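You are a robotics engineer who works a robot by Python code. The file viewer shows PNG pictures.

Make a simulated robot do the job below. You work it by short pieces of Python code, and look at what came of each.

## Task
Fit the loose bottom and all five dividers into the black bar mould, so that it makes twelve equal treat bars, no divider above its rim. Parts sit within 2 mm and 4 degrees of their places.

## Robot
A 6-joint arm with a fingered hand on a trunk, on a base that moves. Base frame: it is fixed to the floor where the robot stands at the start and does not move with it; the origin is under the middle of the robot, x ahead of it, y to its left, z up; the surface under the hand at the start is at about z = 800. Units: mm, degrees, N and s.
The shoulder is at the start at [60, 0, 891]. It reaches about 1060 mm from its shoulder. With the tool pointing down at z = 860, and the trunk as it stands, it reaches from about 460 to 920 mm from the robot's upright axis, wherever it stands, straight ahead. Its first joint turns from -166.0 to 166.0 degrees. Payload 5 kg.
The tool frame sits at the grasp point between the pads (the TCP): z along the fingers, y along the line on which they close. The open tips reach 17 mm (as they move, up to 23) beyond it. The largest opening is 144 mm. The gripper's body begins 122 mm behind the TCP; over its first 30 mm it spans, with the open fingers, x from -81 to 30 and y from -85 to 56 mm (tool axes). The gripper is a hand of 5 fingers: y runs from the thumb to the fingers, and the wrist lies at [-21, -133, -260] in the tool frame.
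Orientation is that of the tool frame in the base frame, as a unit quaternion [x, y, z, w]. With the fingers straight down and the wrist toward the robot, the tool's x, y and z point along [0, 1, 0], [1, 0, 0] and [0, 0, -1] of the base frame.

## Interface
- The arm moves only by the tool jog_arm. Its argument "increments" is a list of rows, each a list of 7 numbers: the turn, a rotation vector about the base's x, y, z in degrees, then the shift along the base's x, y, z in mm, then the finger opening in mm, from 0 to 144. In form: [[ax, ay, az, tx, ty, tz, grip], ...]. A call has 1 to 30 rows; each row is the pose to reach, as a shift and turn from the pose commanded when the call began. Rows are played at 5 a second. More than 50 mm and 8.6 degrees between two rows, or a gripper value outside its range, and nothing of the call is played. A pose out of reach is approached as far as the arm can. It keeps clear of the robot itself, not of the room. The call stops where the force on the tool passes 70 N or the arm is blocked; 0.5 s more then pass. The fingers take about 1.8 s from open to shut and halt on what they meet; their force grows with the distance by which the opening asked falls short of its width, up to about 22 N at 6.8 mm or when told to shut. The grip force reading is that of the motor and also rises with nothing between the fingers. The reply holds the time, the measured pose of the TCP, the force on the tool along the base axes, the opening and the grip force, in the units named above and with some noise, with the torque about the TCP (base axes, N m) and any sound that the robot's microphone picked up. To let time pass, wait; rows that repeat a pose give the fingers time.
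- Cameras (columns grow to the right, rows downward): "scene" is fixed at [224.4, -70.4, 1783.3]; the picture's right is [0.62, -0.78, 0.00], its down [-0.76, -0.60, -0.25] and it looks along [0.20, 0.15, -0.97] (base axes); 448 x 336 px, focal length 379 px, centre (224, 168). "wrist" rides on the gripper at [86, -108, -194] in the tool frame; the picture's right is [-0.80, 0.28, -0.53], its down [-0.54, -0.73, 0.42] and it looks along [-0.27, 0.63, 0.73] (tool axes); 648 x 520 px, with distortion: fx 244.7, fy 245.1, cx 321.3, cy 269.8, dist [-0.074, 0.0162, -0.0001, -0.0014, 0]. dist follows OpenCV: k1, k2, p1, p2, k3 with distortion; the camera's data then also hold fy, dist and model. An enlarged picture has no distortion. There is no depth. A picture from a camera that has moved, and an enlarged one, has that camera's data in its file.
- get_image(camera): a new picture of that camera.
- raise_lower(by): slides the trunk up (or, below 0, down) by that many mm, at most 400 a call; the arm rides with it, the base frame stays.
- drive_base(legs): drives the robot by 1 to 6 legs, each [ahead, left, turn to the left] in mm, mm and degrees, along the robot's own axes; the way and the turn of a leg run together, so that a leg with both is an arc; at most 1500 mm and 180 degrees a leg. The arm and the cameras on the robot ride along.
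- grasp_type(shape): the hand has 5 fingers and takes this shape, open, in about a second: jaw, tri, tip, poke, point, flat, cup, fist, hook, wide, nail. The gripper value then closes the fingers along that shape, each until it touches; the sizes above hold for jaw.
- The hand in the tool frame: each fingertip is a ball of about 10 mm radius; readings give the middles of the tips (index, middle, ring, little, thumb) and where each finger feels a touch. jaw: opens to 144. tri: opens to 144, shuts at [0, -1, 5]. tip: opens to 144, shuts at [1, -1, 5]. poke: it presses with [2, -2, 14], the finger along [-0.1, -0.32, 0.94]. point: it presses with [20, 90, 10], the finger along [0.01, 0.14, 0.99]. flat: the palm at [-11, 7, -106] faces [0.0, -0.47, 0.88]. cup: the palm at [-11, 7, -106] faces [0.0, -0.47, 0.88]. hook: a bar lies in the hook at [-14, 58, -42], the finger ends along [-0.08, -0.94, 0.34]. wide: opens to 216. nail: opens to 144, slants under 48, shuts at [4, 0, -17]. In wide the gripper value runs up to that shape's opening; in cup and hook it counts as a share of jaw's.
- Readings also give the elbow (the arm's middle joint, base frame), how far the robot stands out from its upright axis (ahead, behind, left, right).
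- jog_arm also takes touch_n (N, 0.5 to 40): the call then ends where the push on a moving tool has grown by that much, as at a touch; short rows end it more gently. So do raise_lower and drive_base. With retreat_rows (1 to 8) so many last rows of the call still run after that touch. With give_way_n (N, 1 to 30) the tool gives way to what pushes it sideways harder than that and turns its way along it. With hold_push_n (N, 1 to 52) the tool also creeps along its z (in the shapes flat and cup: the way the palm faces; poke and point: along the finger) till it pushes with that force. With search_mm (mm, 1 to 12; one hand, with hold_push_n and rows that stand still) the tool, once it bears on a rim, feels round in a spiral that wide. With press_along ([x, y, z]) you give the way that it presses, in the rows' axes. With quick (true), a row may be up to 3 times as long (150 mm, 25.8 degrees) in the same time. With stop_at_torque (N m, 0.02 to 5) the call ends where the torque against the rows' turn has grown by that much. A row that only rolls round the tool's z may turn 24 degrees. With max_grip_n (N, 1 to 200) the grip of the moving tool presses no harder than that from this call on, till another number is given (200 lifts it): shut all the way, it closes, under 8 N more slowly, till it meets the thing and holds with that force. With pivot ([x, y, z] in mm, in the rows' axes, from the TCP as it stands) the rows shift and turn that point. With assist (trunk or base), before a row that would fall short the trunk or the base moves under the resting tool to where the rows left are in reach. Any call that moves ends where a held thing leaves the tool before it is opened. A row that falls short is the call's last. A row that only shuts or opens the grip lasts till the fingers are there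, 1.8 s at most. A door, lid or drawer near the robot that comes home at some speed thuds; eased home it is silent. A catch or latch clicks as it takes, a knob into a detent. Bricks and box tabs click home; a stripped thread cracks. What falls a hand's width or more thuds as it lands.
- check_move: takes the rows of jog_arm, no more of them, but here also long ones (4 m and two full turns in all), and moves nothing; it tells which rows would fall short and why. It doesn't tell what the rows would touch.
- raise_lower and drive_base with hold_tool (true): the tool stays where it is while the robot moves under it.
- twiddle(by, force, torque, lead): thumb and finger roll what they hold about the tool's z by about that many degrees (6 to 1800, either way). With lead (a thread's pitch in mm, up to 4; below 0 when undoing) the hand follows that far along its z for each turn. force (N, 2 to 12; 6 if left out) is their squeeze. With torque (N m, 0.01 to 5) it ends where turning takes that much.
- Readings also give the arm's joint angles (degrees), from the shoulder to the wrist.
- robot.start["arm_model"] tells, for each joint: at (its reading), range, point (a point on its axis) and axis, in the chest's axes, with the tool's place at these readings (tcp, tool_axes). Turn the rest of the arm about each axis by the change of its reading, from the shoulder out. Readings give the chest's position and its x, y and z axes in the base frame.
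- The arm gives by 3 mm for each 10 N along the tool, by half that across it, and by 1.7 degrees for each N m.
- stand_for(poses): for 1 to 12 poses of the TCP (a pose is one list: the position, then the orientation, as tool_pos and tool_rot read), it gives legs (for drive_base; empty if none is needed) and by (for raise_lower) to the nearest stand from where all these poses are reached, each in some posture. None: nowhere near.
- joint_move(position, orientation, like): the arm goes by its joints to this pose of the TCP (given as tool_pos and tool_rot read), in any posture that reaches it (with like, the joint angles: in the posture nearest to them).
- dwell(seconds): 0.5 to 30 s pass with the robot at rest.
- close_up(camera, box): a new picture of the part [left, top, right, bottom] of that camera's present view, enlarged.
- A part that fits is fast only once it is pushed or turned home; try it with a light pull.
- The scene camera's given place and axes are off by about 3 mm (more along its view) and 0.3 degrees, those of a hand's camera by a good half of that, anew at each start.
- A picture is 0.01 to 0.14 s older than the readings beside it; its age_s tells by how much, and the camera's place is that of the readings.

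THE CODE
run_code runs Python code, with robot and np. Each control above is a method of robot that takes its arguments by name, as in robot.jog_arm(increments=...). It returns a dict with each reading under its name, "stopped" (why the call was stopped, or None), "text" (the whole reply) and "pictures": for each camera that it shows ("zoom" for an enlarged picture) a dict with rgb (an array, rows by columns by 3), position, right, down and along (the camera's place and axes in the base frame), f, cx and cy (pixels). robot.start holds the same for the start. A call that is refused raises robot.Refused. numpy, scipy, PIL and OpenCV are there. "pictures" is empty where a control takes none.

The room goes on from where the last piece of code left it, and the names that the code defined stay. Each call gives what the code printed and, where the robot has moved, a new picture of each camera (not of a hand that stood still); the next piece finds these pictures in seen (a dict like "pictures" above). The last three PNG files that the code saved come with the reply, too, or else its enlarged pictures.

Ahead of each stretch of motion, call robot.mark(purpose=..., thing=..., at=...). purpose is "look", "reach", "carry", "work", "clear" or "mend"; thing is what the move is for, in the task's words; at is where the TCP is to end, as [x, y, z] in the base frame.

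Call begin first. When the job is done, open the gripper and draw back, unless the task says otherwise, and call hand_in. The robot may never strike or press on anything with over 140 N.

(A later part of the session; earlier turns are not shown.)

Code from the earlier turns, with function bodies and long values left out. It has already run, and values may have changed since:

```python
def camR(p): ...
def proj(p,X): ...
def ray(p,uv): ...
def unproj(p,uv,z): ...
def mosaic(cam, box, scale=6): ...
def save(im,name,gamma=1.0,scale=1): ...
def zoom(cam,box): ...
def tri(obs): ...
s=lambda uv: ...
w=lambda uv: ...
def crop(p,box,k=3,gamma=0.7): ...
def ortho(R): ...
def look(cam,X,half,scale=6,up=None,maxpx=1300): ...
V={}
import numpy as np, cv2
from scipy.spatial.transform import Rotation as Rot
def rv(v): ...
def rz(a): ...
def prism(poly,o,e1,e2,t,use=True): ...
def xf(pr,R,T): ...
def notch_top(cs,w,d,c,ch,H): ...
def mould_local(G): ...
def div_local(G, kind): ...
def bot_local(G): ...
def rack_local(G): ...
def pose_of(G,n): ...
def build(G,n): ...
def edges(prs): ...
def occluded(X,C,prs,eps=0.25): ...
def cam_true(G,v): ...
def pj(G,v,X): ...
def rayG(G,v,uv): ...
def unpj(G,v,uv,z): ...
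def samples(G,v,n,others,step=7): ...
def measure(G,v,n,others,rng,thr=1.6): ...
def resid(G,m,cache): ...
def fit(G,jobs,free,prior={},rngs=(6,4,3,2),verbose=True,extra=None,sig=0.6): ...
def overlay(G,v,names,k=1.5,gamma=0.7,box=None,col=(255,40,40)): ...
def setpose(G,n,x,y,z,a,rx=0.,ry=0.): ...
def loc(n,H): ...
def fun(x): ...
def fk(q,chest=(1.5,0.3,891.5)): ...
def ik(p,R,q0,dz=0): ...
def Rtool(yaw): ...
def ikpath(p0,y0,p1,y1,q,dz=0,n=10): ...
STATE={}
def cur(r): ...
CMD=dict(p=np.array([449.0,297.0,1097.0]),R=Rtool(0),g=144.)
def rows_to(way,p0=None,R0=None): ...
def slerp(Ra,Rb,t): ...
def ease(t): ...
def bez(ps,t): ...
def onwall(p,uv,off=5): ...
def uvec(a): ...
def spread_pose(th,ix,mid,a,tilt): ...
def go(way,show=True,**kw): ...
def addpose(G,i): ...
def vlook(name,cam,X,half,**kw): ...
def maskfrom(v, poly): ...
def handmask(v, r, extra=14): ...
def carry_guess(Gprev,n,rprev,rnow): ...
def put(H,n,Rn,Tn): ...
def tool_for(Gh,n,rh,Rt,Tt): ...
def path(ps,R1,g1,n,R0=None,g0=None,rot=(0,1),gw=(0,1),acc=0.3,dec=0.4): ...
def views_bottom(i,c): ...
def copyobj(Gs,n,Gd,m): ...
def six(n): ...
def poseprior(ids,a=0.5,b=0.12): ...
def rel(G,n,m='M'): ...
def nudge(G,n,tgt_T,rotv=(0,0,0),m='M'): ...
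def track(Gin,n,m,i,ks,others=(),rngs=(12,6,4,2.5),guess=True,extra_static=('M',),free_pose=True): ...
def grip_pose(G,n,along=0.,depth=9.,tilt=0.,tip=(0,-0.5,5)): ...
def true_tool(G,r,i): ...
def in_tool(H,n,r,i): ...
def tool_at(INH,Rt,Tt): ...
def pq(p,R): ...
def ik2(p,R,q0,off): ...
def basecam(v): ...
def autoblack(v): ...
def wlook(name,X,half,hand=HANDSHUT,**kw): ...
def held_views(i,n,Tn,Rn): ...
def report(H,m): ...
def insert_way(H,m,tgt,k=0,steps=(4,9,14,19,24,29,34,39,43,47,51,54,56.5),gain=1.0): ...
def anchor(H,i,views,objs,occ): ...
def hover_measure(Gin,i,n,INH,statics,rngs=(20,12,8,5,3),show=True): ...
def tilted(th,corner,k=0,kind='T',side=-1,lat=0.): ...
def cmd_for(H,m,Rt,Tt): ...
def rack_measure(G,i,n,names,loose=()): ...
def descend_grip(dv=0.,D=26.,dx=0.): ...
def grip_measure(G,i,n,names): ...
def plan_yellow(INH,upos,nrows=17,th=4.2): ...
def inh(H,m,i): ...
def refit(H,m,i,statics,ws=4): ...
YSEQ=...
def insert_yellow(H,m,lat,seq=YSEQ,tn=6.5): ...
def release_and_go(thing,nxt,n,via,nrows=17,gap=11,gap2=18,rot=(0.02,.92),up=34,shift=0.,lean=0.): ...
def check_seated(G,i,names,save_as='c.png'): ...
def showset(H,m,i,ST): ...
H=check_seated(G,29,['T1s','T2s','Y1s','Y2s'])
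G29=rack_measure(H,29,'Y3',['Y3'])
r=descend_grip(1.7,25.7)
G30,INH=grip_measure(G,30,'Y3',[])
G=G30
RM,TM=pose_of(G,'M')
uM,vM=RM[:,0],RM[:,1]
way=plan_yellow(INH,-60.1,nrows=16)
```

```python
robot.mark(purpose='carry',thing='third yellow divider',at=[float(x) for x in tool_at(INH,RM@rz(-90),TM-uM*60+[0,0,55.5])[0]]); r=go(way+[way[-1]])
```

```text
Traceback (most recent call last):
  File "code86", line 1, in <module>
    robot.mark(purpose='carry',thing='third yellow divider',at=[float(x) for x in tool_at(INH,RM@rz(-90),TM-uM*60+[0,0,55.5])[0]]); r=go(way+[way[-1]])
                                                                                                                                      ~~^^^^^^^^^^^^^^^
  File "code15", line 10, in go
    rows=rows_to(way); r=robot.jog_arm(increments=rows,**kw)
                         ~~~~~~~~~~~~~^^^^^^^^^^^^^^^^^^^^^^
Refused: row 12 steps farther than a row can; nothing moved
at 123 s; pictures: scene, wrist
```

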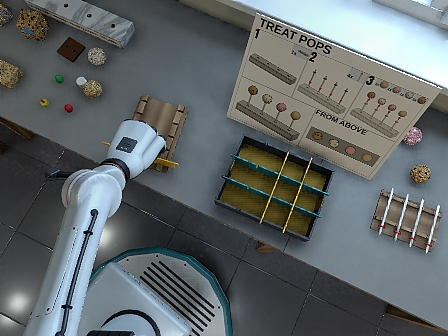

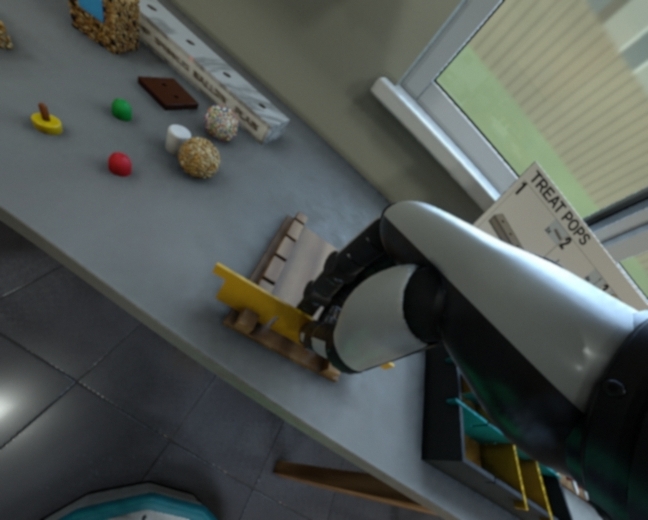

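```python
way=plan_yellow(INH,-60.1,nrows=18)
pp_,RR_=CMD['p'],CMD['R']
st=[]
for p_,R_,g in way:
    st.append((round(np.linalg.norm(p_-pp_),1),round(np.degrees(Rot.from_matrix(R_@RR_.T).magnitude()),2))); pp_,RR_=p_,R_
print(st)
```

```text
[-246.  -48.   49.] [-449.  -72.   49.] [-37. -19.   0. 128. -30.  37.  20.] cam [ 159.  305. 1079.]
[-246.  -48.   58.] [-448.  -72.   58.] [-37. -19.   0. 127. -29.  38.  18.] cam [ 159.  304. 1088.]
[-240.  -53.   79.] [-444.  -65.   78.] [-38. -20.   0. 124. -33.  43.  21.] cam [ 164.  309. 1108.]
[-225.  -58.   98.] [-429.  -54.   96.] [-37. -20.   0. 122. -37.  48.  24.] cam [ 175.  308. 1126.]
[-204.  -64.  108.] [-407.  -39.  106.] [-36. -20.   0. 120. -41.  52.  28.] cam [ 191.  303. 1136.]
[-184.  -70.  115.] [-382.  -24.  111.] [-35. -19.   0. 119. -46.  56.  33.] cam [ 211.  297. 1142.]
[-164.  -77.  119.] [-355.   -7.  114.] [-34. -18.   0. 118. -50.  61.  37.] cam [ 233.  292. 1145.]
[-146.  -85.  122.] [-327.    9.  115.] [-33. -16.   0. 116. -55.  65.  42.] cam [ 258.  285. 1146.]
[-129.  -92.  123.] [-296.   26.  115.] [-32. -14.   0. 114. -59.  70.  46.] cam [ 286.  278. 1146.]
[-115.  -97.  123.] [-264.   41.  114.] [-30. -11.   0. 112. -62.  75.  50.] cam [ 315.  268. 1144.]
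[-101. -102.  123.] [-230.   56.  112.] [-29.  -9.   0. 109. -65.  80.  54.] cam [ 346.  255. 1142.]
[ -89. -105.  121.] [-196.   68.  109.] [-27.  -5.   0. 106. -68.  84.  57.] cam [ 377.  239. 1139.]
[ -77. -106.  118.] [-162.   79.  105.] [-25.  -2.   0. 104. -70.  89.  59.] cam [ 408.  221. 1134.]
[ -67. -106.  112.] [-129.   88.   99.] [-23.   1.   0. 101. -72.  92.  61.] cam [ 437.  202. 1127.]
[ -60. -105.  105.] [-101.   94.   91.] [-21.   5.   0.  98. -73.  96.  64.] cam [ 462.  185. 1118.]
[ -57. -104.   95.] [-79.  98.  80.] [-20.   7.   0.  96. -74.  99.  66.] cam [ 482.  170. 1107.]
[ -58. -103.   84.] [-65. 100.  69.] [-19.  10.   0.  95. -75. 101.  68.] cam [ 497.  162. 1096.]
[ -60. -103.   77.] [-60. 100.  62.] [-19.  11.   0.  95. -75. 102.  69.] cam [ 503.  158. 1088.]
[ -60. -103.   74.] [-60. 100.  59.] [-19.  11.   0.  95. -75. 102.  70.] cam [ 503.  158. 1086.]
every row is in reach
fingertips at the last pose, as now bent (base frame): [[454.0, 3.0, 906.0], [430.0, -4.0, 909.0], [407.0, 20.0, 999.0], [392.0, 17.0, 1008.0], [437.0, 18.0, 908.0]]
[(np.float64(4.0), np.float64(0.0)), (np.float64(8.0), np.float64(0.0)), (np.float64(12.0), np.float64(0.0)), (np.float64(16.0), np.float64(0.0)), (np.float64(8.6), np.float64(0.0)), (np.float64(21.3), np.float64(3.37)), (np.float64(23.8), np.float64(4.68)), (np.float64(24.0), np.float64(5.59)), (np.float64(24.1), np.float64(6.35)), (np.float64(24.1), np.float64(6.95)), (np.float64(24.1), np.float64(7.39)), (np.float64(24.1), np.float64(7.67)), (np.float64(24.1), np.float64(7.8)), (np.float64(24.1), np.float64(7.77)), (np.float64(24.1), np.float64(7.59)), (np.float64(23.8), np.float64(7.25)), (np.float64(22.5), np.float64(6.75)), (np.float64(20.0), np.float64(6.1)), (np.float64(16.6), np.float64(5.28)), (np.float64(12.4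), np.float64(4.32)), (np.float64(7.7), np.float64(1.94)), (np.float64(2.6), np.float64(0.0))]
at 123 s; pictures: scene, wrist
```

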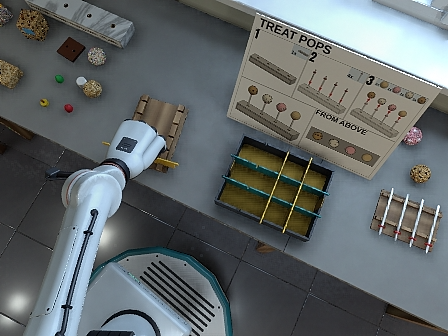

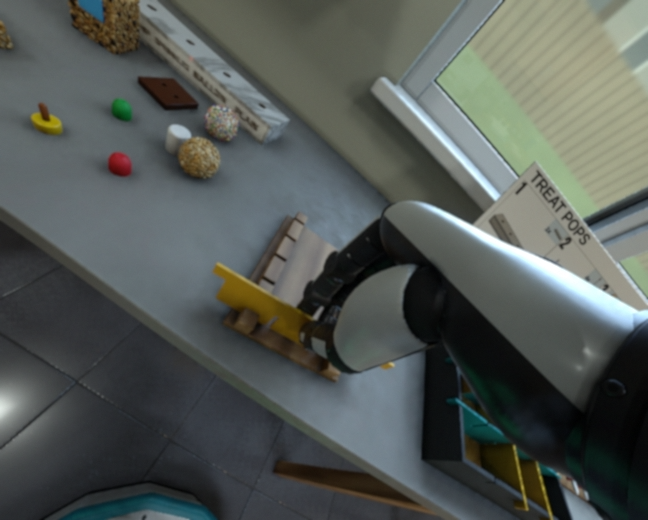

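```python
robot.mark(purpose='carry',thing='third yellow divider',at=[float(x) for x in tool_at(INH,RM@rz(-90),TM-uM*60+[0,0,55.5])[0]]); r=go(way+[way[-1]])
```

```text
clock: 127.7
tool_pos: [441.5, 9.0, 913.1]
tool_rot: [0.99, 0.126, -0.027, 0.064]
ft_force: [-0.1, 0.1, -0.5]
torque: [-0.01, 0.01, -0.05]
finger_gap: 0.1
gripper_force: 22.2
shape: tri
fingertips: [[11.8, 7.0, 5.9], [-11.7, 7.7, 5.3], [-35.2, -7.0, -93.8], [-52.1, -8.4, -99.2], [0.1, -11.2, 3.1]]
touch: [[11.8, 0.9, 5.4], [-13.5, 0.7, 3.6], -, -, [-0.4, -3.6, 5.1]]
joint angles: [-18.8, 10.8, 0.0, 95.1, -75.2, 101.8, 70.0]
elbow: [11.6, 37.2, 1229.6]
joints allow a turn about the tool's z of: [60.0, -190.0]
trunk travel left (down, up): [-300.0, 290.0]
robot x, y, heading: [-153.4, -4.0, 0.1]
stands out: [668.0, 319.0, 319.0, 319.0]
chest position: [-147.4, 0.7, 891.5]
chest axes: [[1.0, -0.0001, -0.0009], [0.0001, 1.0, -0.0007], [0.0009, 0.0007, 1.0]]
stopped: None | pos err [1.1  1.71 0.63] rot err [-0.   -0.06 -0.29]
at 128 s; pictures: scene, wrist
```

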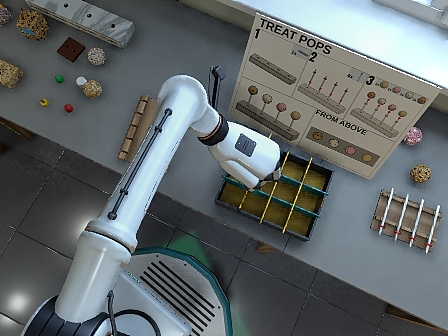

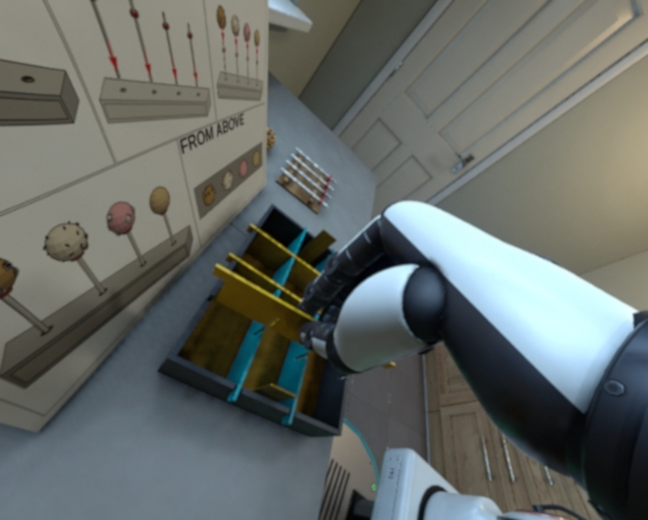

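```python
ST=['B7','T1s','T2s','Y1s','Y2s']; POSE=31; G31,m=hover_measure(G,31,'Y3',INH,ST,rngs=(25,15,10,6,4,3),show=False); G31=refit(G31,m,31,ST); I=inh(G31,m,31); showset(G31,m,31,ST)
```

```text
w/Y3_31 256/258 med 0.31 | w/M 619/671 med 0.37 | w/Y3_31 42/42 med 0.27 | w/M 385/407 med 0.25 | s/Y3_31 37/223 med 0.40 | s/M 699/880 med 0.23
Y3_31.x=442.55(0.17), Y3_31.y=7.37(0.22), Y3_31.z=114.44(0.33), Y3_31.a=-164.56(0.13), Y3_31.rx=-0.33(0.18), Y3_31.ry=-5.12(0.22), p31.x=0.90(0.30), p31.y=0.03(0.32), p31.z=-0.93(0.28), p31.rx=0.15(0.08), p31.ry=0.20(0.06), p31.rz=-0.12(0.02)
Y3_31 top centre (u,v,z) [-58.28   4.   114.44] turn about (u,v,z) [-5.12  0.33 -0.  ]
    low corner - [-58.58  88.68  57.27]
    low corner + [-58.54 -89.49  73.22]
    ear - [-58.37  95.91  93.16]
    ear + [-58.33 -90.23 109.82]
true tool - reading (u,v,z) [-0.6   0.13 -1.1 ]  true - commanded [-1.95  1.64 -0.47]
w/Y3_31 256/258 med 0.31 | w/M 619/671 med 0.40 | w/T1s 313/324 med 0.41 | w/T2s 66/68 med 0.27 | w/Y1s 194/204 med 0.67 | w/Y2s 148/150 med 0.36 | w/Y3_31 42/42 med 0.30 | w/M 385/407 med 0.28 | w/T1s 114/116 med 0.56 | w/T2s 172/183 med 0.36 | s/Y3_31 36/223 med 0.37 | s/Y3_31 36/223 med 0.37 | s/Y3_31 36/223 med 0.37 | s/Y3_31 36/223 med 0.37
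Y3_31.x=442.45(0.13), Y3_31.y=7.28(0.13), Y3_31.z=114.30(0.22), Y3_31.a=-164.59(0.07), Y3_31.rx=-0.33(0.16), Y3_31.ry=-5.10(0.14), p31.x=0.68(0.23), p31.y=-0.05(0.22), p31.z=-0.87(0.22), p31.rx=0.16(0.06), p31.ry=0.15(0.05), p31.rz=-0.12(0.02)
Y3_31 top centre (u,v,z) [-58.22   3.88 114.3 ] turn about (u,v,z) [-5.1   0.33 -0.04]
    low corner - [-58.47  88.58  57.16]
    low corner + [-58.54 -89.59  73.06]
    ear - [-58.26  95.8   93.04]
    ear + [-58.33 -90.34 109.65]
in tool [ 0.23  2.83 -2.79] [ 6.93 -0.93 -1.31]
at 128 s; pictures: a.png, b.png, c.png
```

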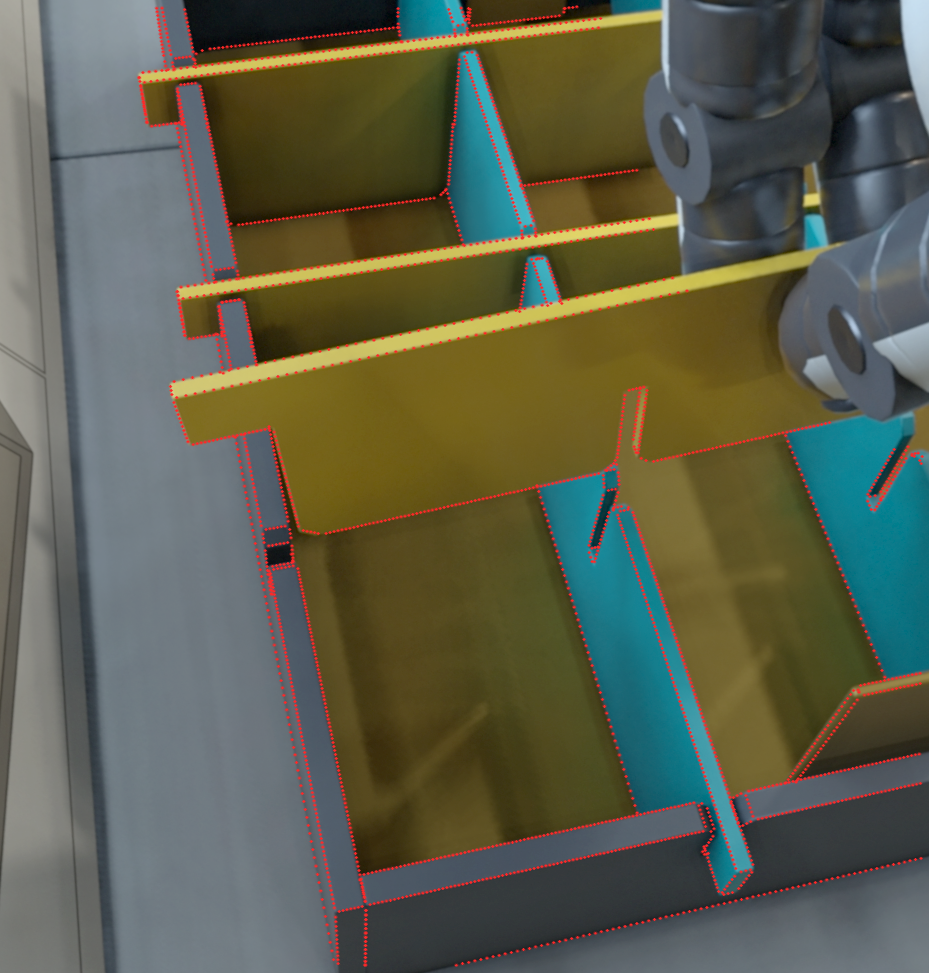

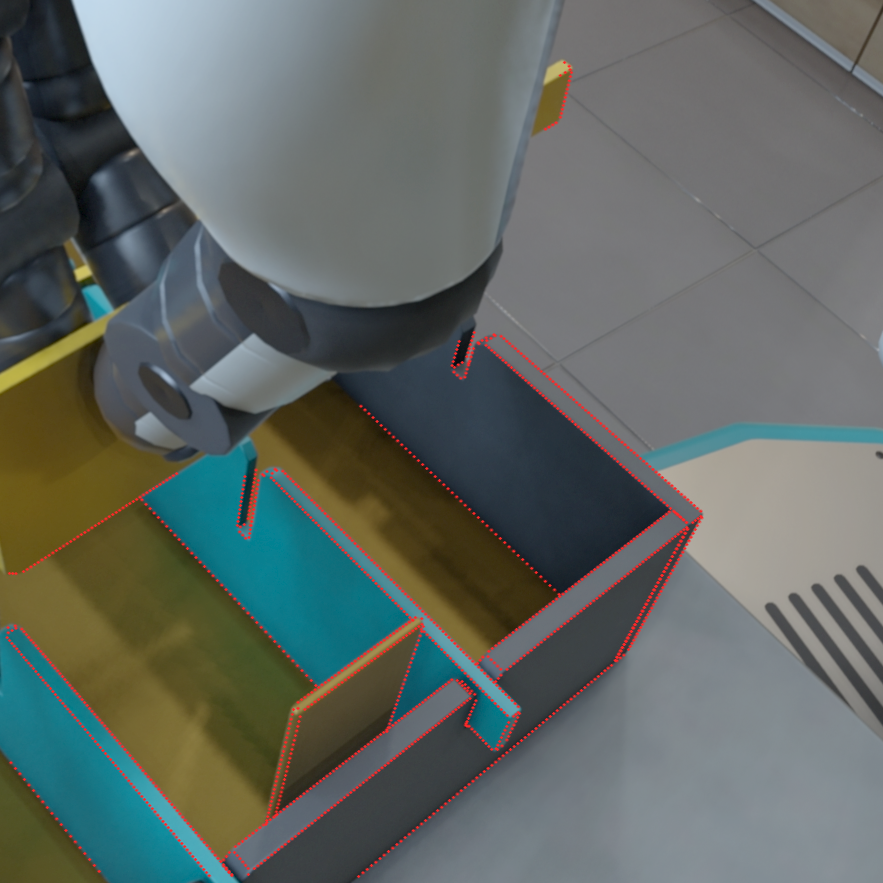

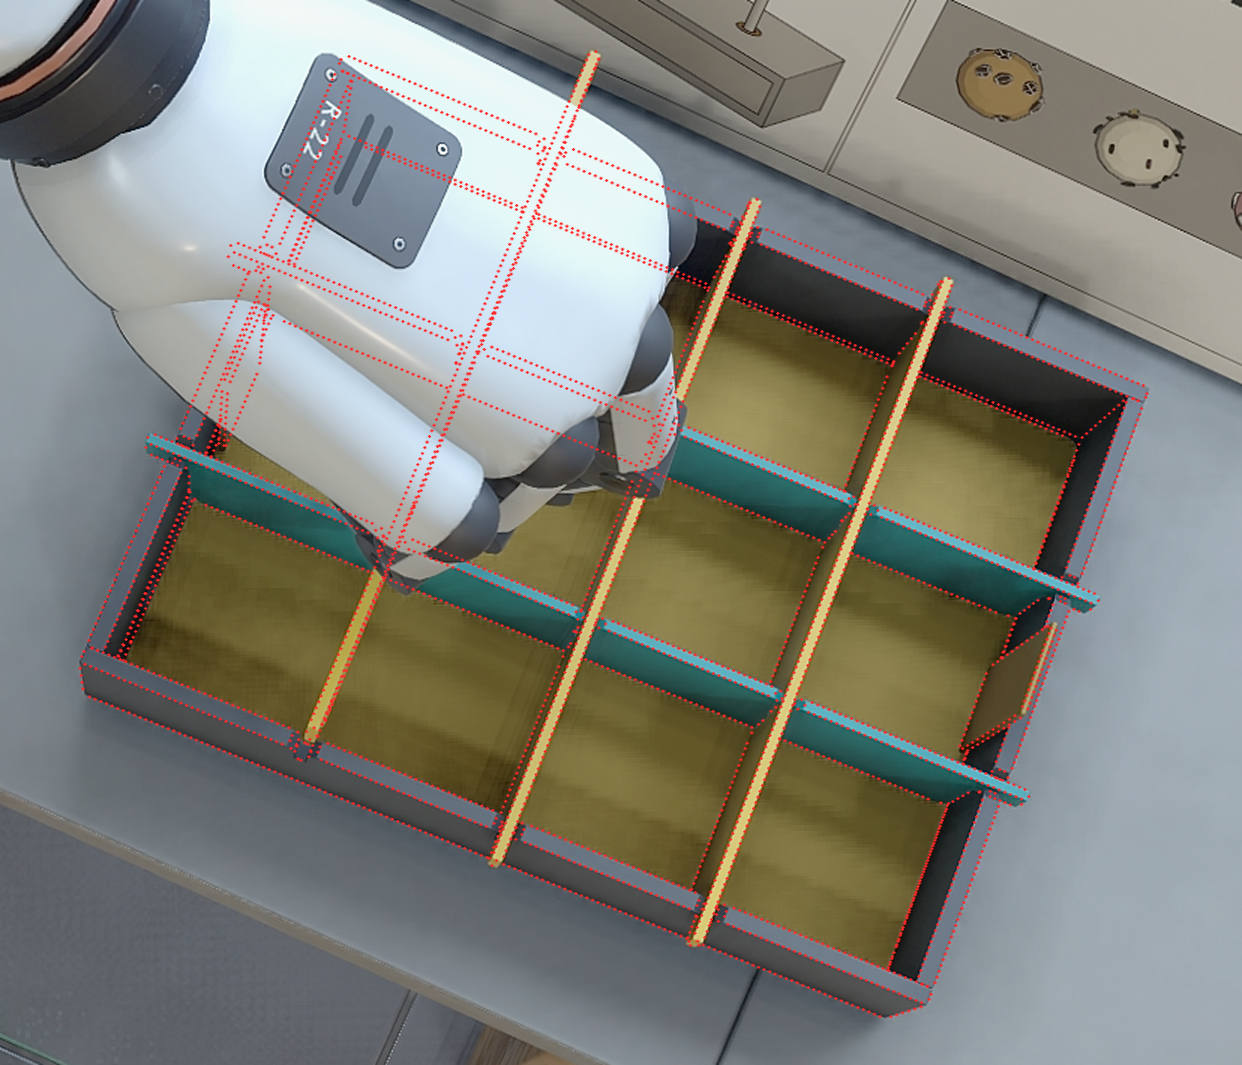

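```python
g=robot.get_image(camera='wrist'); print(g['text'][:600])
print({k:v for k,v in g['pictures']['wrist'].items() if k!='rgb'})
print([ (k,{kk:vv for kk,vv in V[k].items() if kk in('position','along')}) for k in ('w31_l','w31_r','w30_rack')])
print(CMD['p']+CMD['R']@[86,-108,-194])
p,R=cur(STATE['r']); print(p+R@[86,-108,-194])
```

```text
taken
{'position': array([ 503.9,  157.3, 1086.8]), 'right': array([-0.68, -0.4 ,  0.62]), 'down': array([-0.72,  0.51, -0.47]), 'along': array([-0.13, -0.76, -0.63]), 'f': 244.7, 'cx': 321.3, 'cy': 269.8, 'fy': 245.1, 'dist': array([-0.07,  0.02, -0.  , -0.  ,  0.  ]), 'model': 'radial', 'age_s': 0.023}
[('w31_l', {'position': array([ 503.9,  157.3, 1086.8]), 'along': array([-0.03, -0.52, -0.86])}), ('w31_r', {'position': array([ 503.9,  157.3, 1086.8]), 'along': array([-0.43, -0.49, -0.76])}), ('w30_rack', {'position': array([ 158.4,  304.6, 1041.6]), 'along': array([ 0.55, -0.17, -0.82])})]
[ 502.9   158.31 1085.63]
[ 504.59  159.71 1086.31]
at 128 s; pictures: none, as the robot has not moved
```

```python
r=insert_yellow(G31,m,-60.1,seq=YSEQ)
```

```text
every row is in reach

clock: 131.8
tool_pos: [435.4, 7.1, 852.6]
tool_rot: [0.991, 0.123, 0.018, 0.058]
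ft_force: [-0.7, 0.3, 5.0]
torque: [-0.03, 0.0, -0.04]
finger_gap: 0.1
gripper_force: 21.7
shape: tri
fingertips: [[11.8, 7.0, 5.9], [-12.7, 8.9, 5.0], [-35.2, -7.0, -93.8], [-52.1, -8.4, -99.2], [-1.0, -11.8, 2.0]]
touch: [[11.3, -0.1, 5.4], [-12.7, 0.8, 4.4], -, -, [-1.4, -3.2, 3.6]]
joint angles: [-19.2, 9.6, 0.0, 105.5, -72.0, 89.0, 86.0]
elbow: [2.9, 28.3, 1231.8]
joints allow a turn about the tool's z of: [140.0, -70.0]
trunk travel left (down, up): [-300.0, 290.0]
robot x, y, heading: [-153.4, -4.0, 0.1]
stands out: [646.0, 319.0, 319.0, 319.0]
chest position: [-147.7, 0.7, 891.6]
chest axes: [[1.0, -0.0001, -0.0006], [0.0001, 1.0, -0.0007], [0.0006, 0.0007, 1.0]]
stopped: None | pos err [-1.05 -1.04  1.91] rot err [ 0.31 -0.09 -0.36]
force u,v,z [-0.48 -0.59  5.  ]
at 132 s; pictures: scene, wrist
```

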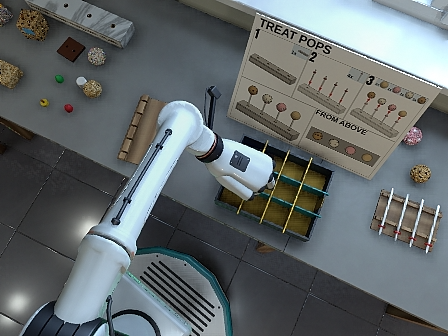

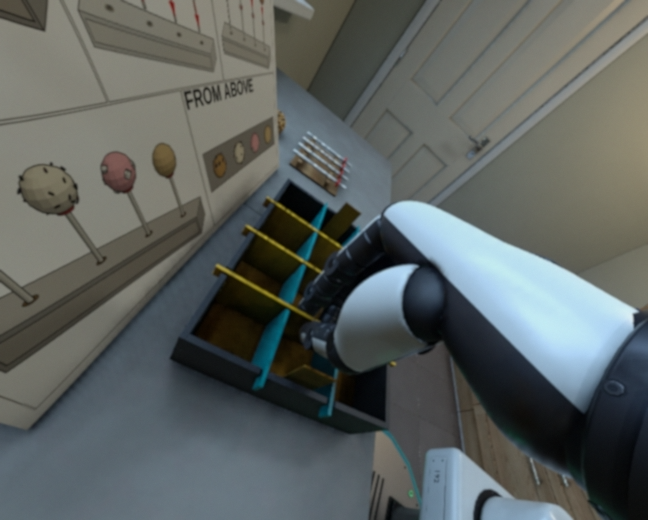

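```python
POSE=32; G32,m2=hover_measure(G31,32,'Y3',I,ST,rngs=(15,10,6,4,3),show=False); G32=refit(G32,m2,32,ST); showset(G32,m2,32,ST)
```

```text
w/Y3_32 124/166 med 0.26 | w/M 761/821 med 0.41 | w/Y3_32 9/9 med 0.30 | w/M 492/523 med 0.29 | s/Y3_32 50/159 med 0.43 | s/M 763/881 med 0.23
Y3_32.x=434.34(0.37), Y3_32.y=5.15(0.29), Y3_32.z=53.63(0.35), Y3_32.a=-163.64(0.14), Y3_32.rx=-0.23(0.32), Y3_32.ry=1.16(0.22), p32.x=0.38(0.23), p32.y=-0.36(0.22), p32.z=-0.92(0.20), p32.rx=0.17(0.07), p32.ry=0.28(0.06), p32.rz=-0.10(0.03)
Y3_32 top centre (u,v,z) [-58.32  -4.5   53.63] turn about (u,v,z) [1.15 0.23 0.92]
    low corner - [-59.96  85.91   6.05]
    low corner + [-57.11 -92.92   2.44]
    ear - [-59.87  89.17  42.51]
    ear + [-56.89 -97.65  38.74]
true tool - reading (u,v,z) [-0.44 -0.66 -1.11]  true - commanded [ 0.28 -1.95  0.8 ]
w/Y3_32 125/166 med 0.28 | w/M 752/815 med 0.46 | w/T1s 355/377 med 0.54 | w/T2s 4/5 med 2.40 | w/Y1s 115/132 med 0.78 | w/Y2s 196/210 med 0.48 | w/Y3_32 9/9 med 0.28 | w/M 492/523 med 0.36 | w/T1s 127/127 med 0.60 | w/T2s 84/91 med 1.98 | s/Y3_32 50/161 med 0.45 | s/Y3_32 50/161 med 0.45 | s/Y3_32 50/161 med 0.45 | s/Y3_32 50/161 med 0.45
Y3_32.x=434.36(0.33), Y3_32.y=5.10(0.22), Y3_32.z=53.53(0.27), Y3_32.a=-163.63(0.10), Y3_32.rx=-0.39(0.34), Y3_32.ry=1.22(0.17), p32.x=0.02(0.18), p32.y=-0.45(0.14), p32.z=-0.75(0.17), p32.rx=0.21(0.05), p32.ry=0.20(0.05), p32.rz=-0.06(0.02)
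Y3_32 top centre (u,v,z) [-58.27  -4.5   53.53] turn about (u,v,z) [1.21 0.4  0.93]
    low corner - [-60.07  85.95   6.05]
    low corner + [-57.18 -92.87   2.25]
    ear - [-59.87  89.18  42.51]
    ear + [-56.86 -97.63  38.54]
at 132 s; pictures: a.png, b.png, c.png
```

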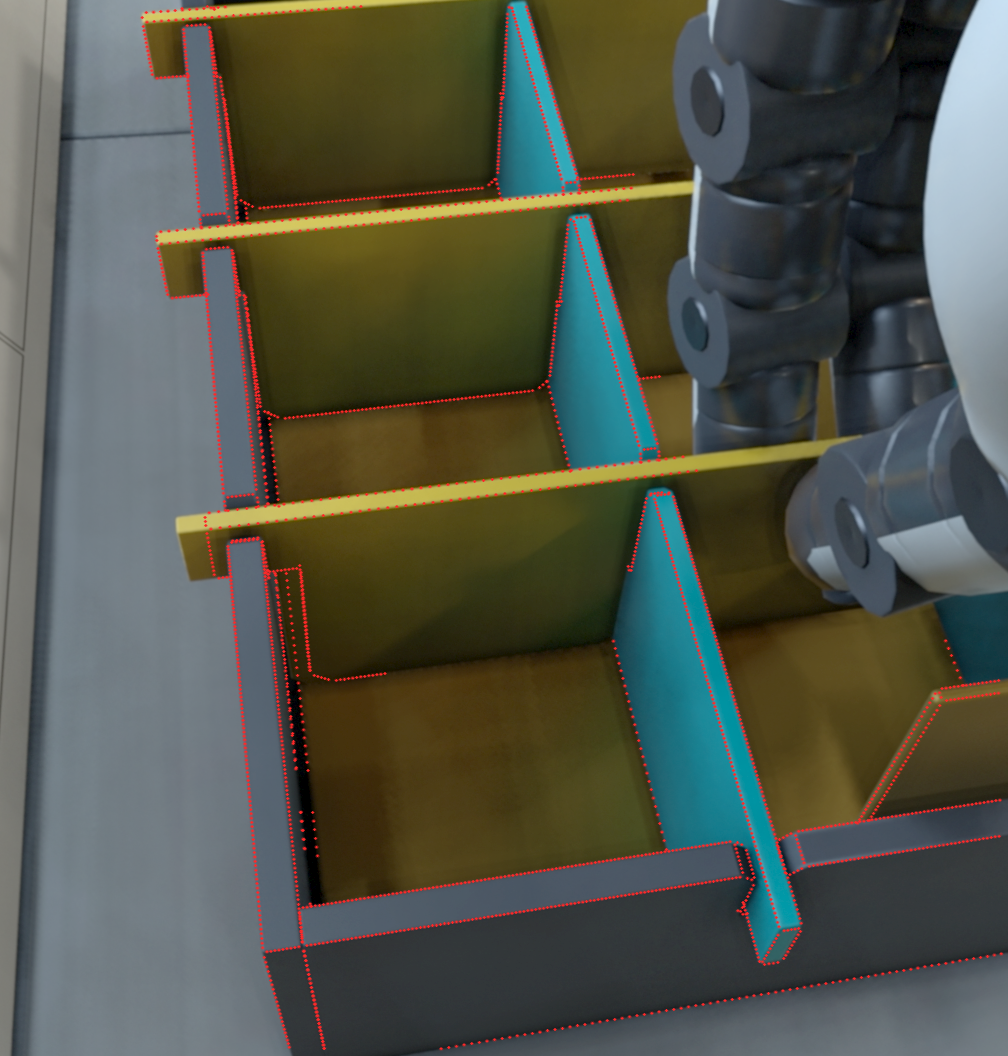

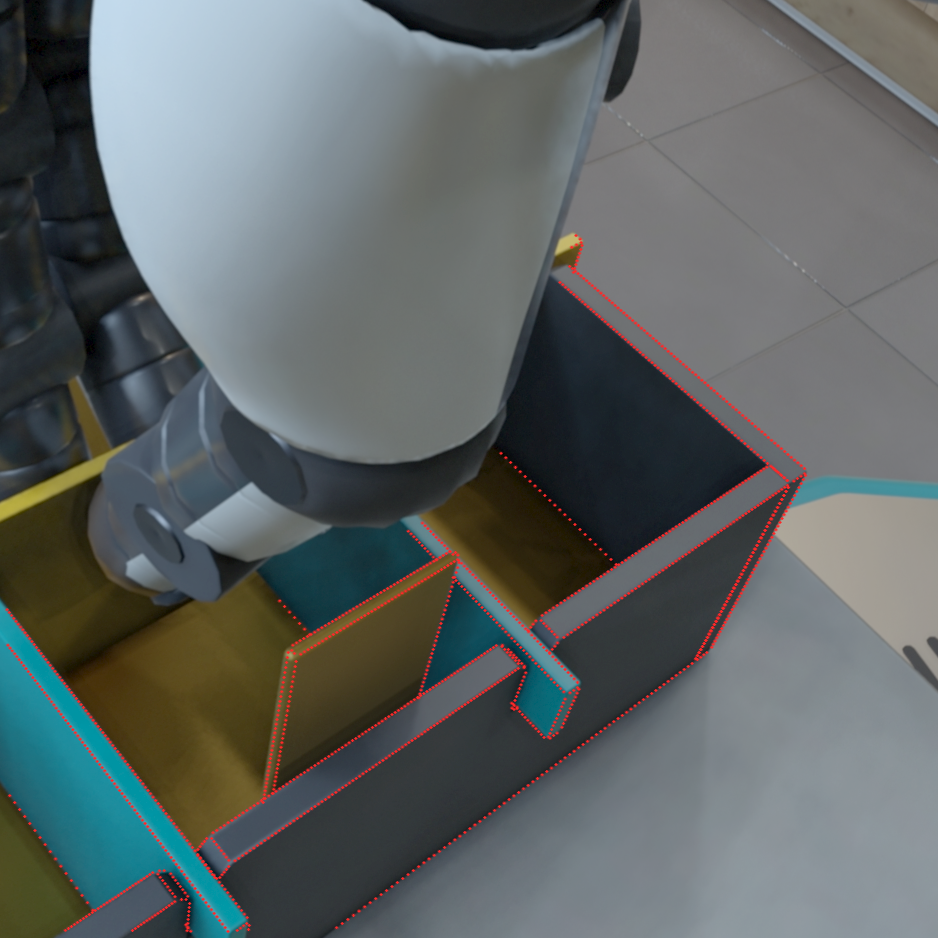

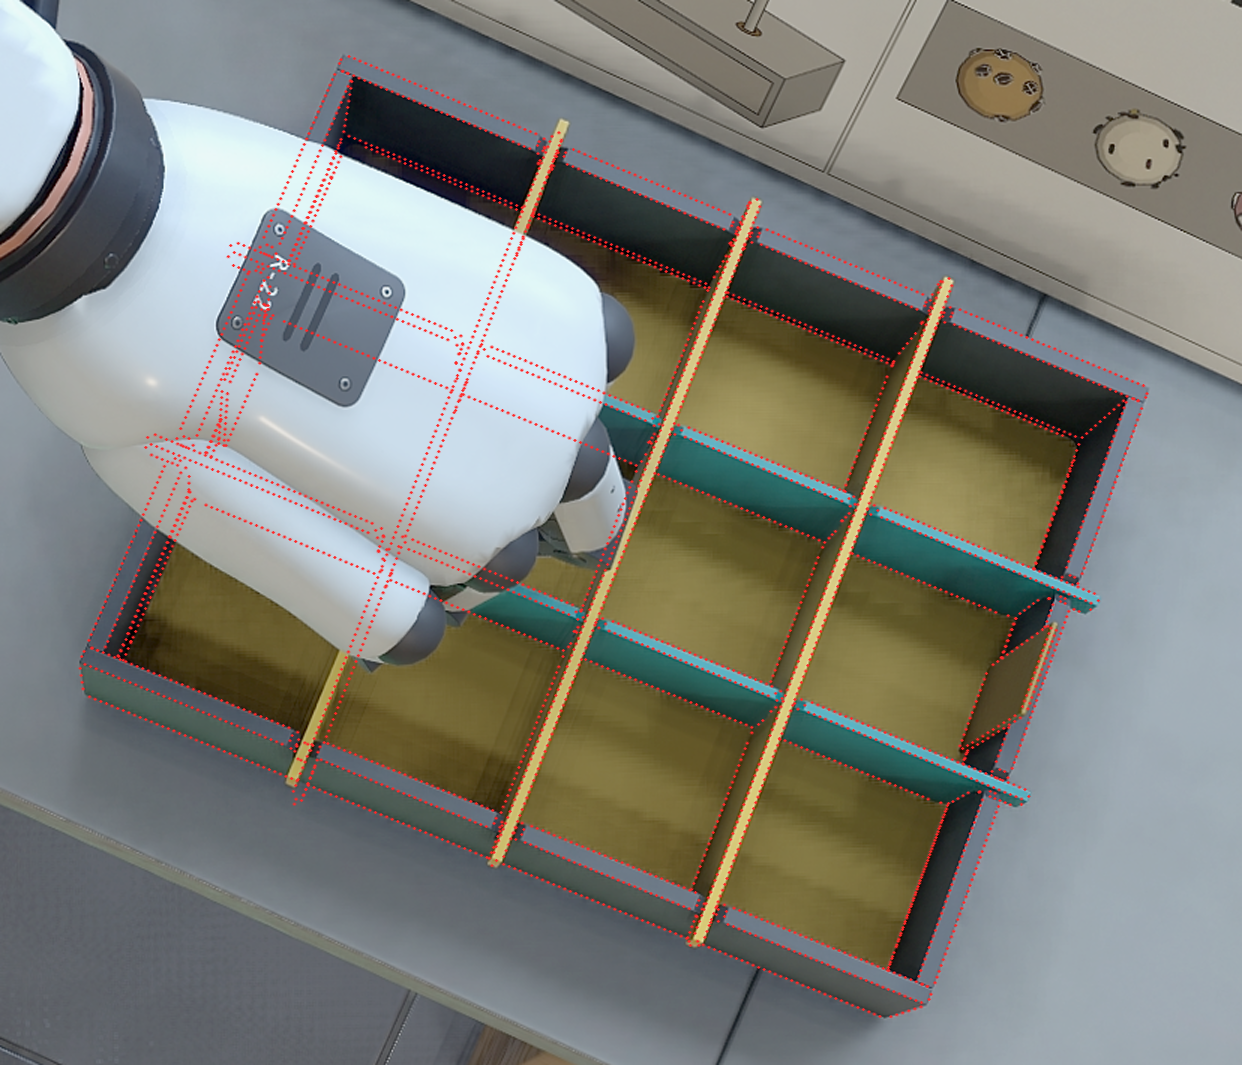

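```python
H=dict(G32); put(H,m2,RM@rz(-90),TM-uM*60+[0,0,55.4]); H=refit(H,m2,32,ST); G32=H; showset(G32,m2,32,ST)
```

```text
w/Y3_32 192/218 med 0.27 | w/M 754/816 med 0.47 | w/T1s 356/378 med 0.54 | w/T2s 4/5 med 2.42 | w/Y1s 115/132 med 0.78 | w/Y2s 196/210 med 0.47 | w/Y3_32 22/26 med 0.27 | w/M 492/523 med 0.38 | w/T1s 127/127 med 0.59 | w/T2s 84/91 med 2.02 | s/Y3_32 49/201 med 0.07 | s/Y3_32 49/201 med 0.07 | s/Y3_32 49/201 med 0.07 | s/Y3_32 49/201 med 0.07
Y3_32.x=438.04(0.13), Y3_32.y=7.61(0.12), Y3_32.z=55.49(0.19), Y3_32.a=-164.51(0.07), Y3_32.rx=-0.25(0.19), Y3_32.ry=0.02(0.13), p32.x=0.02(0.18), p32.y=-0.45(0.14), p32.z=-0.72(0.17), p32.rx=0.21(0.05), p32.ry=0.20(0.05), p32.rz=-0.06(0.02)
Y3_32 top centre (u,v,z) [-59.71  -0.28  55.49] turn about (u,v,z) [0.02 0.25 0.05]
    low corner - [-60.    89.17   6.12]
    low corner + [-59.85 -89.71   6.07]
    ear - [-59.84  93.16  42.51]
    ear + [-59.69 -93.72  42.46]
at 132 s; pictures: a.png, b.png, c.png
```

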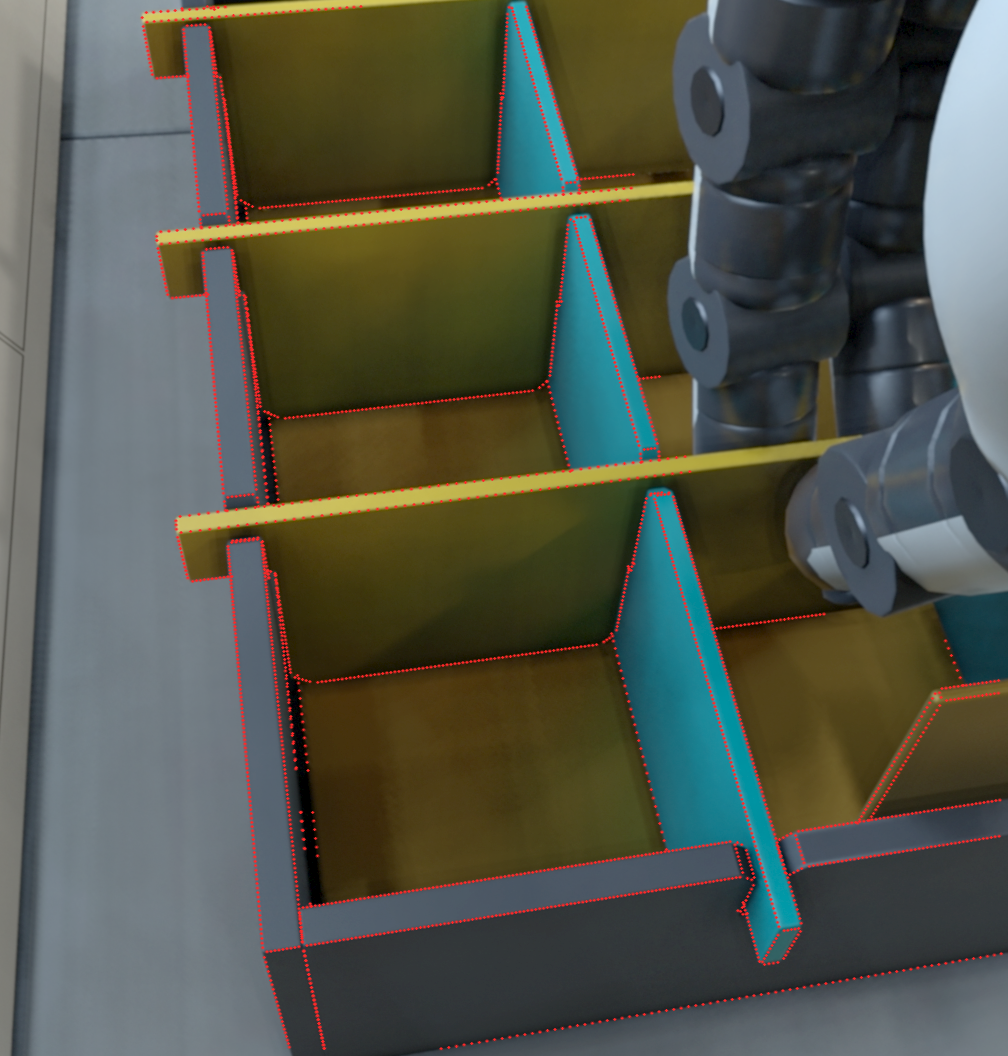

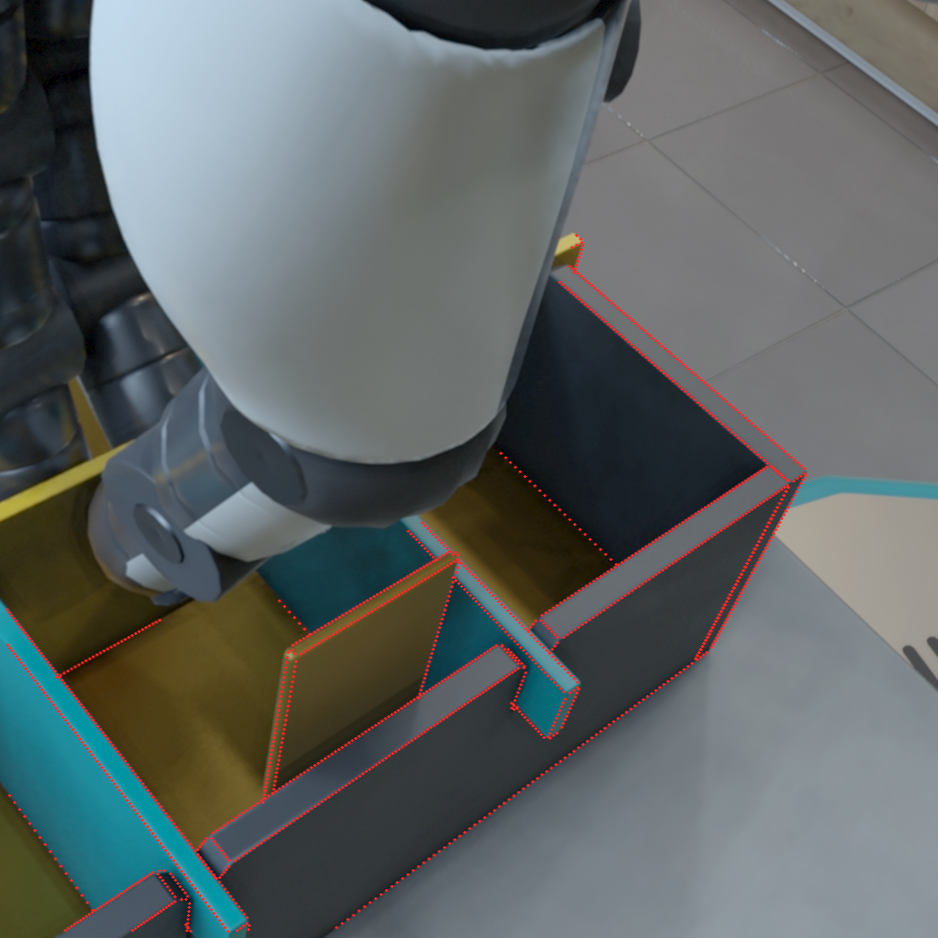

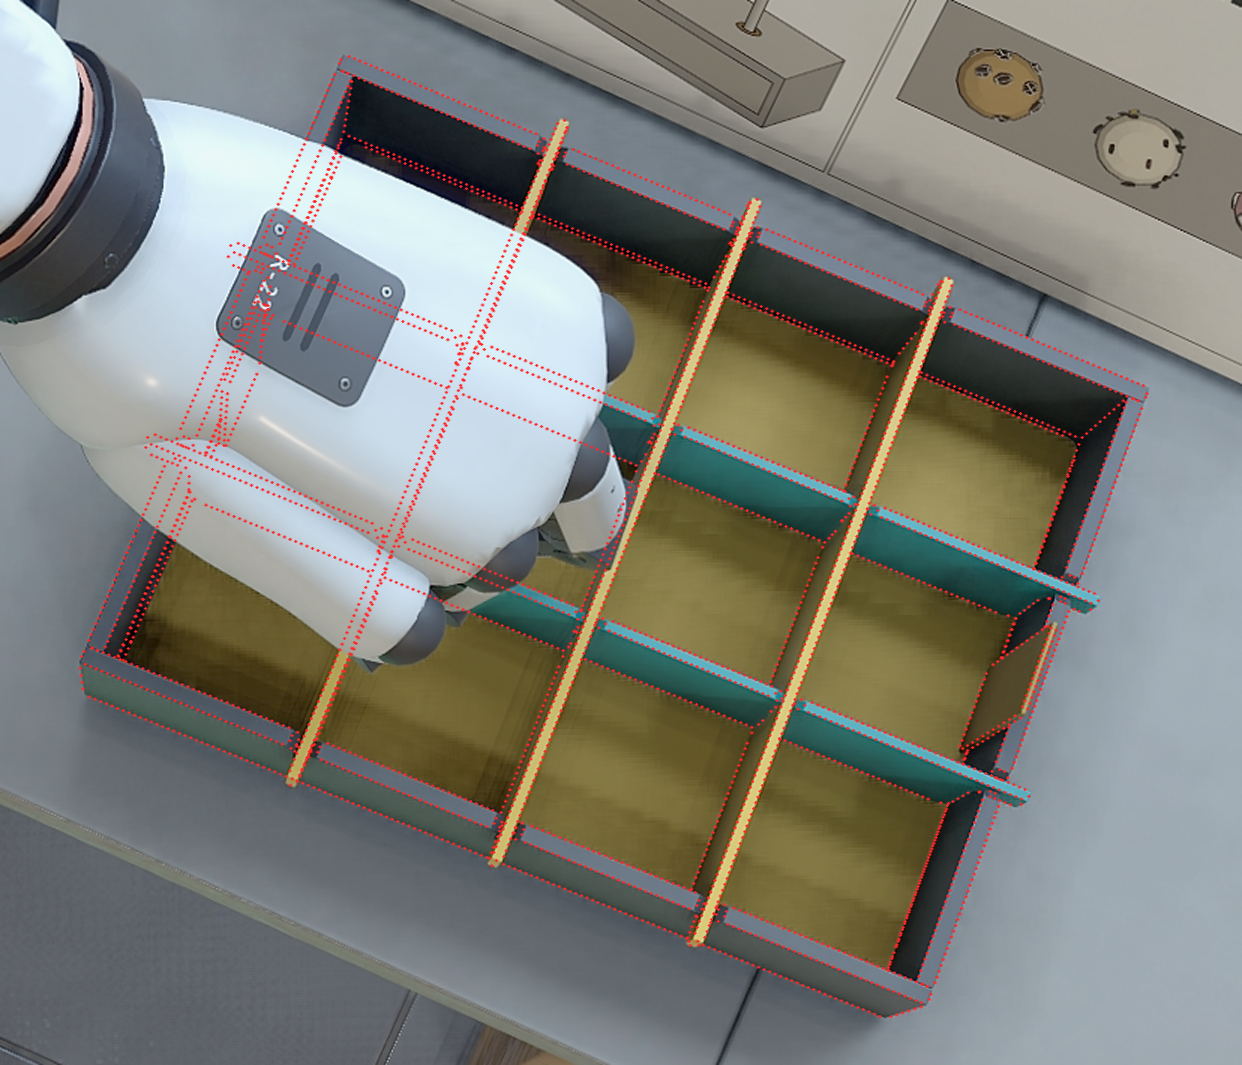

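```python
G=G32; pa=CMD['p'].copy(); Rc=CMD['R']; gap=10
pe=TM-uM*215-vM*30+[0,0,195]; p2=pa+[0,0,36]
way=[(pa,Rc,gap),(pa+[0,0,6],Rc,gap),(pa+[0,0,18],Rc,gap),(p2,Rc,gap)]
w2=path([p2,p2+[0,0,70],pe+uM*90+[0,0,0],pe],Rc,144,12,R0=Rc,g0=gap,acc=.05,dec=.5,gw=(2/12,1))
way+=w2
for p_,R_,g in way: print(np.round(RM.T@(p_-TM)),round(g))
t=robot.check_move(increments=rows_to(way))['text']; print(t[:300])
if t.startswith('every'):
    robot.mark(purpose='clear',thing='third yellow divider',at=[float(x) for x in pe]); r=go(way)
```

```text
[-61.  -2.  50.] 10
[-61.  -2.  56.] 10
[-61.  -2.  68.] 10
[-61.  -2.  86.] 10
[-63.  -3. 107.] 10
[-70.  -5. 127.] 10
[-81.  -9. 146.] 23
[-96. -14. 161.] 37
[-114.  -18.  173.] 50
[-133.  -22.  182.] 64
[-154.  -26.  188.] 77
[-173.  -28.  192.] 90
[-191.  -29.  194.] 104
[-204.  -30.  195.] 117
[-212.  -30.  195.] 131
[-215.  -30.  195.] 144
every row is in reach
fingertips at the last pose, as now bent (base frame): [[381.0, 145.0, 991.0], [357.0, 138.0, 991.0], [326.0, 158.0, 1086.0], [310.0, 156.0, 1093.0], [364.0, 160.0, 991.0]]
clock: 136.7
tool_pos: [368.2, 149.6, 995.5]
tool_rot: [0.991, 0.123, 0.017, 0.059]
ft_force: [-0.4, 0.0, 0.1]
torque: [0.02, 0.02, -0.03]
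finger_gap: 104.3
gripper_force: 0.0
shape: tri
fingertips: [[13.5, 61.8, 6.7], [-13.3, 62.5, 6.0], [-35.7, -9.7, -77.8], [-52.0, -12.0, -88.0], [0.6, -63.0, 5.2]]
joint angles: [-37.7, 6.8, 0.0, 88.6, -85.6, 126.5, 67.1]
elbow: [-20.0, 49.4, 1237.8]
joints allow a turn about the tool's z of: [30.0, -200.0]
trunk travel left (down, up): [-300.0, 290.0]
robot x, y, heading: [-153.4, -4.0, 0.1]
stands out: [578.0, 319.0, 356.0, 319.0]
chest position: [-147.7, 1.0, 891.5]
chest axes: [[1.0, -0.0001, -0.0006], [0.0001, 1.0, -0.001], [0.0007, 0.001, 1.0]]
stopped: None | pos err [ 0.16  0.22 -0.24] rot err [ 0.18  0.01 -0.37]
at 137 s; pictures: scene, wrist
```

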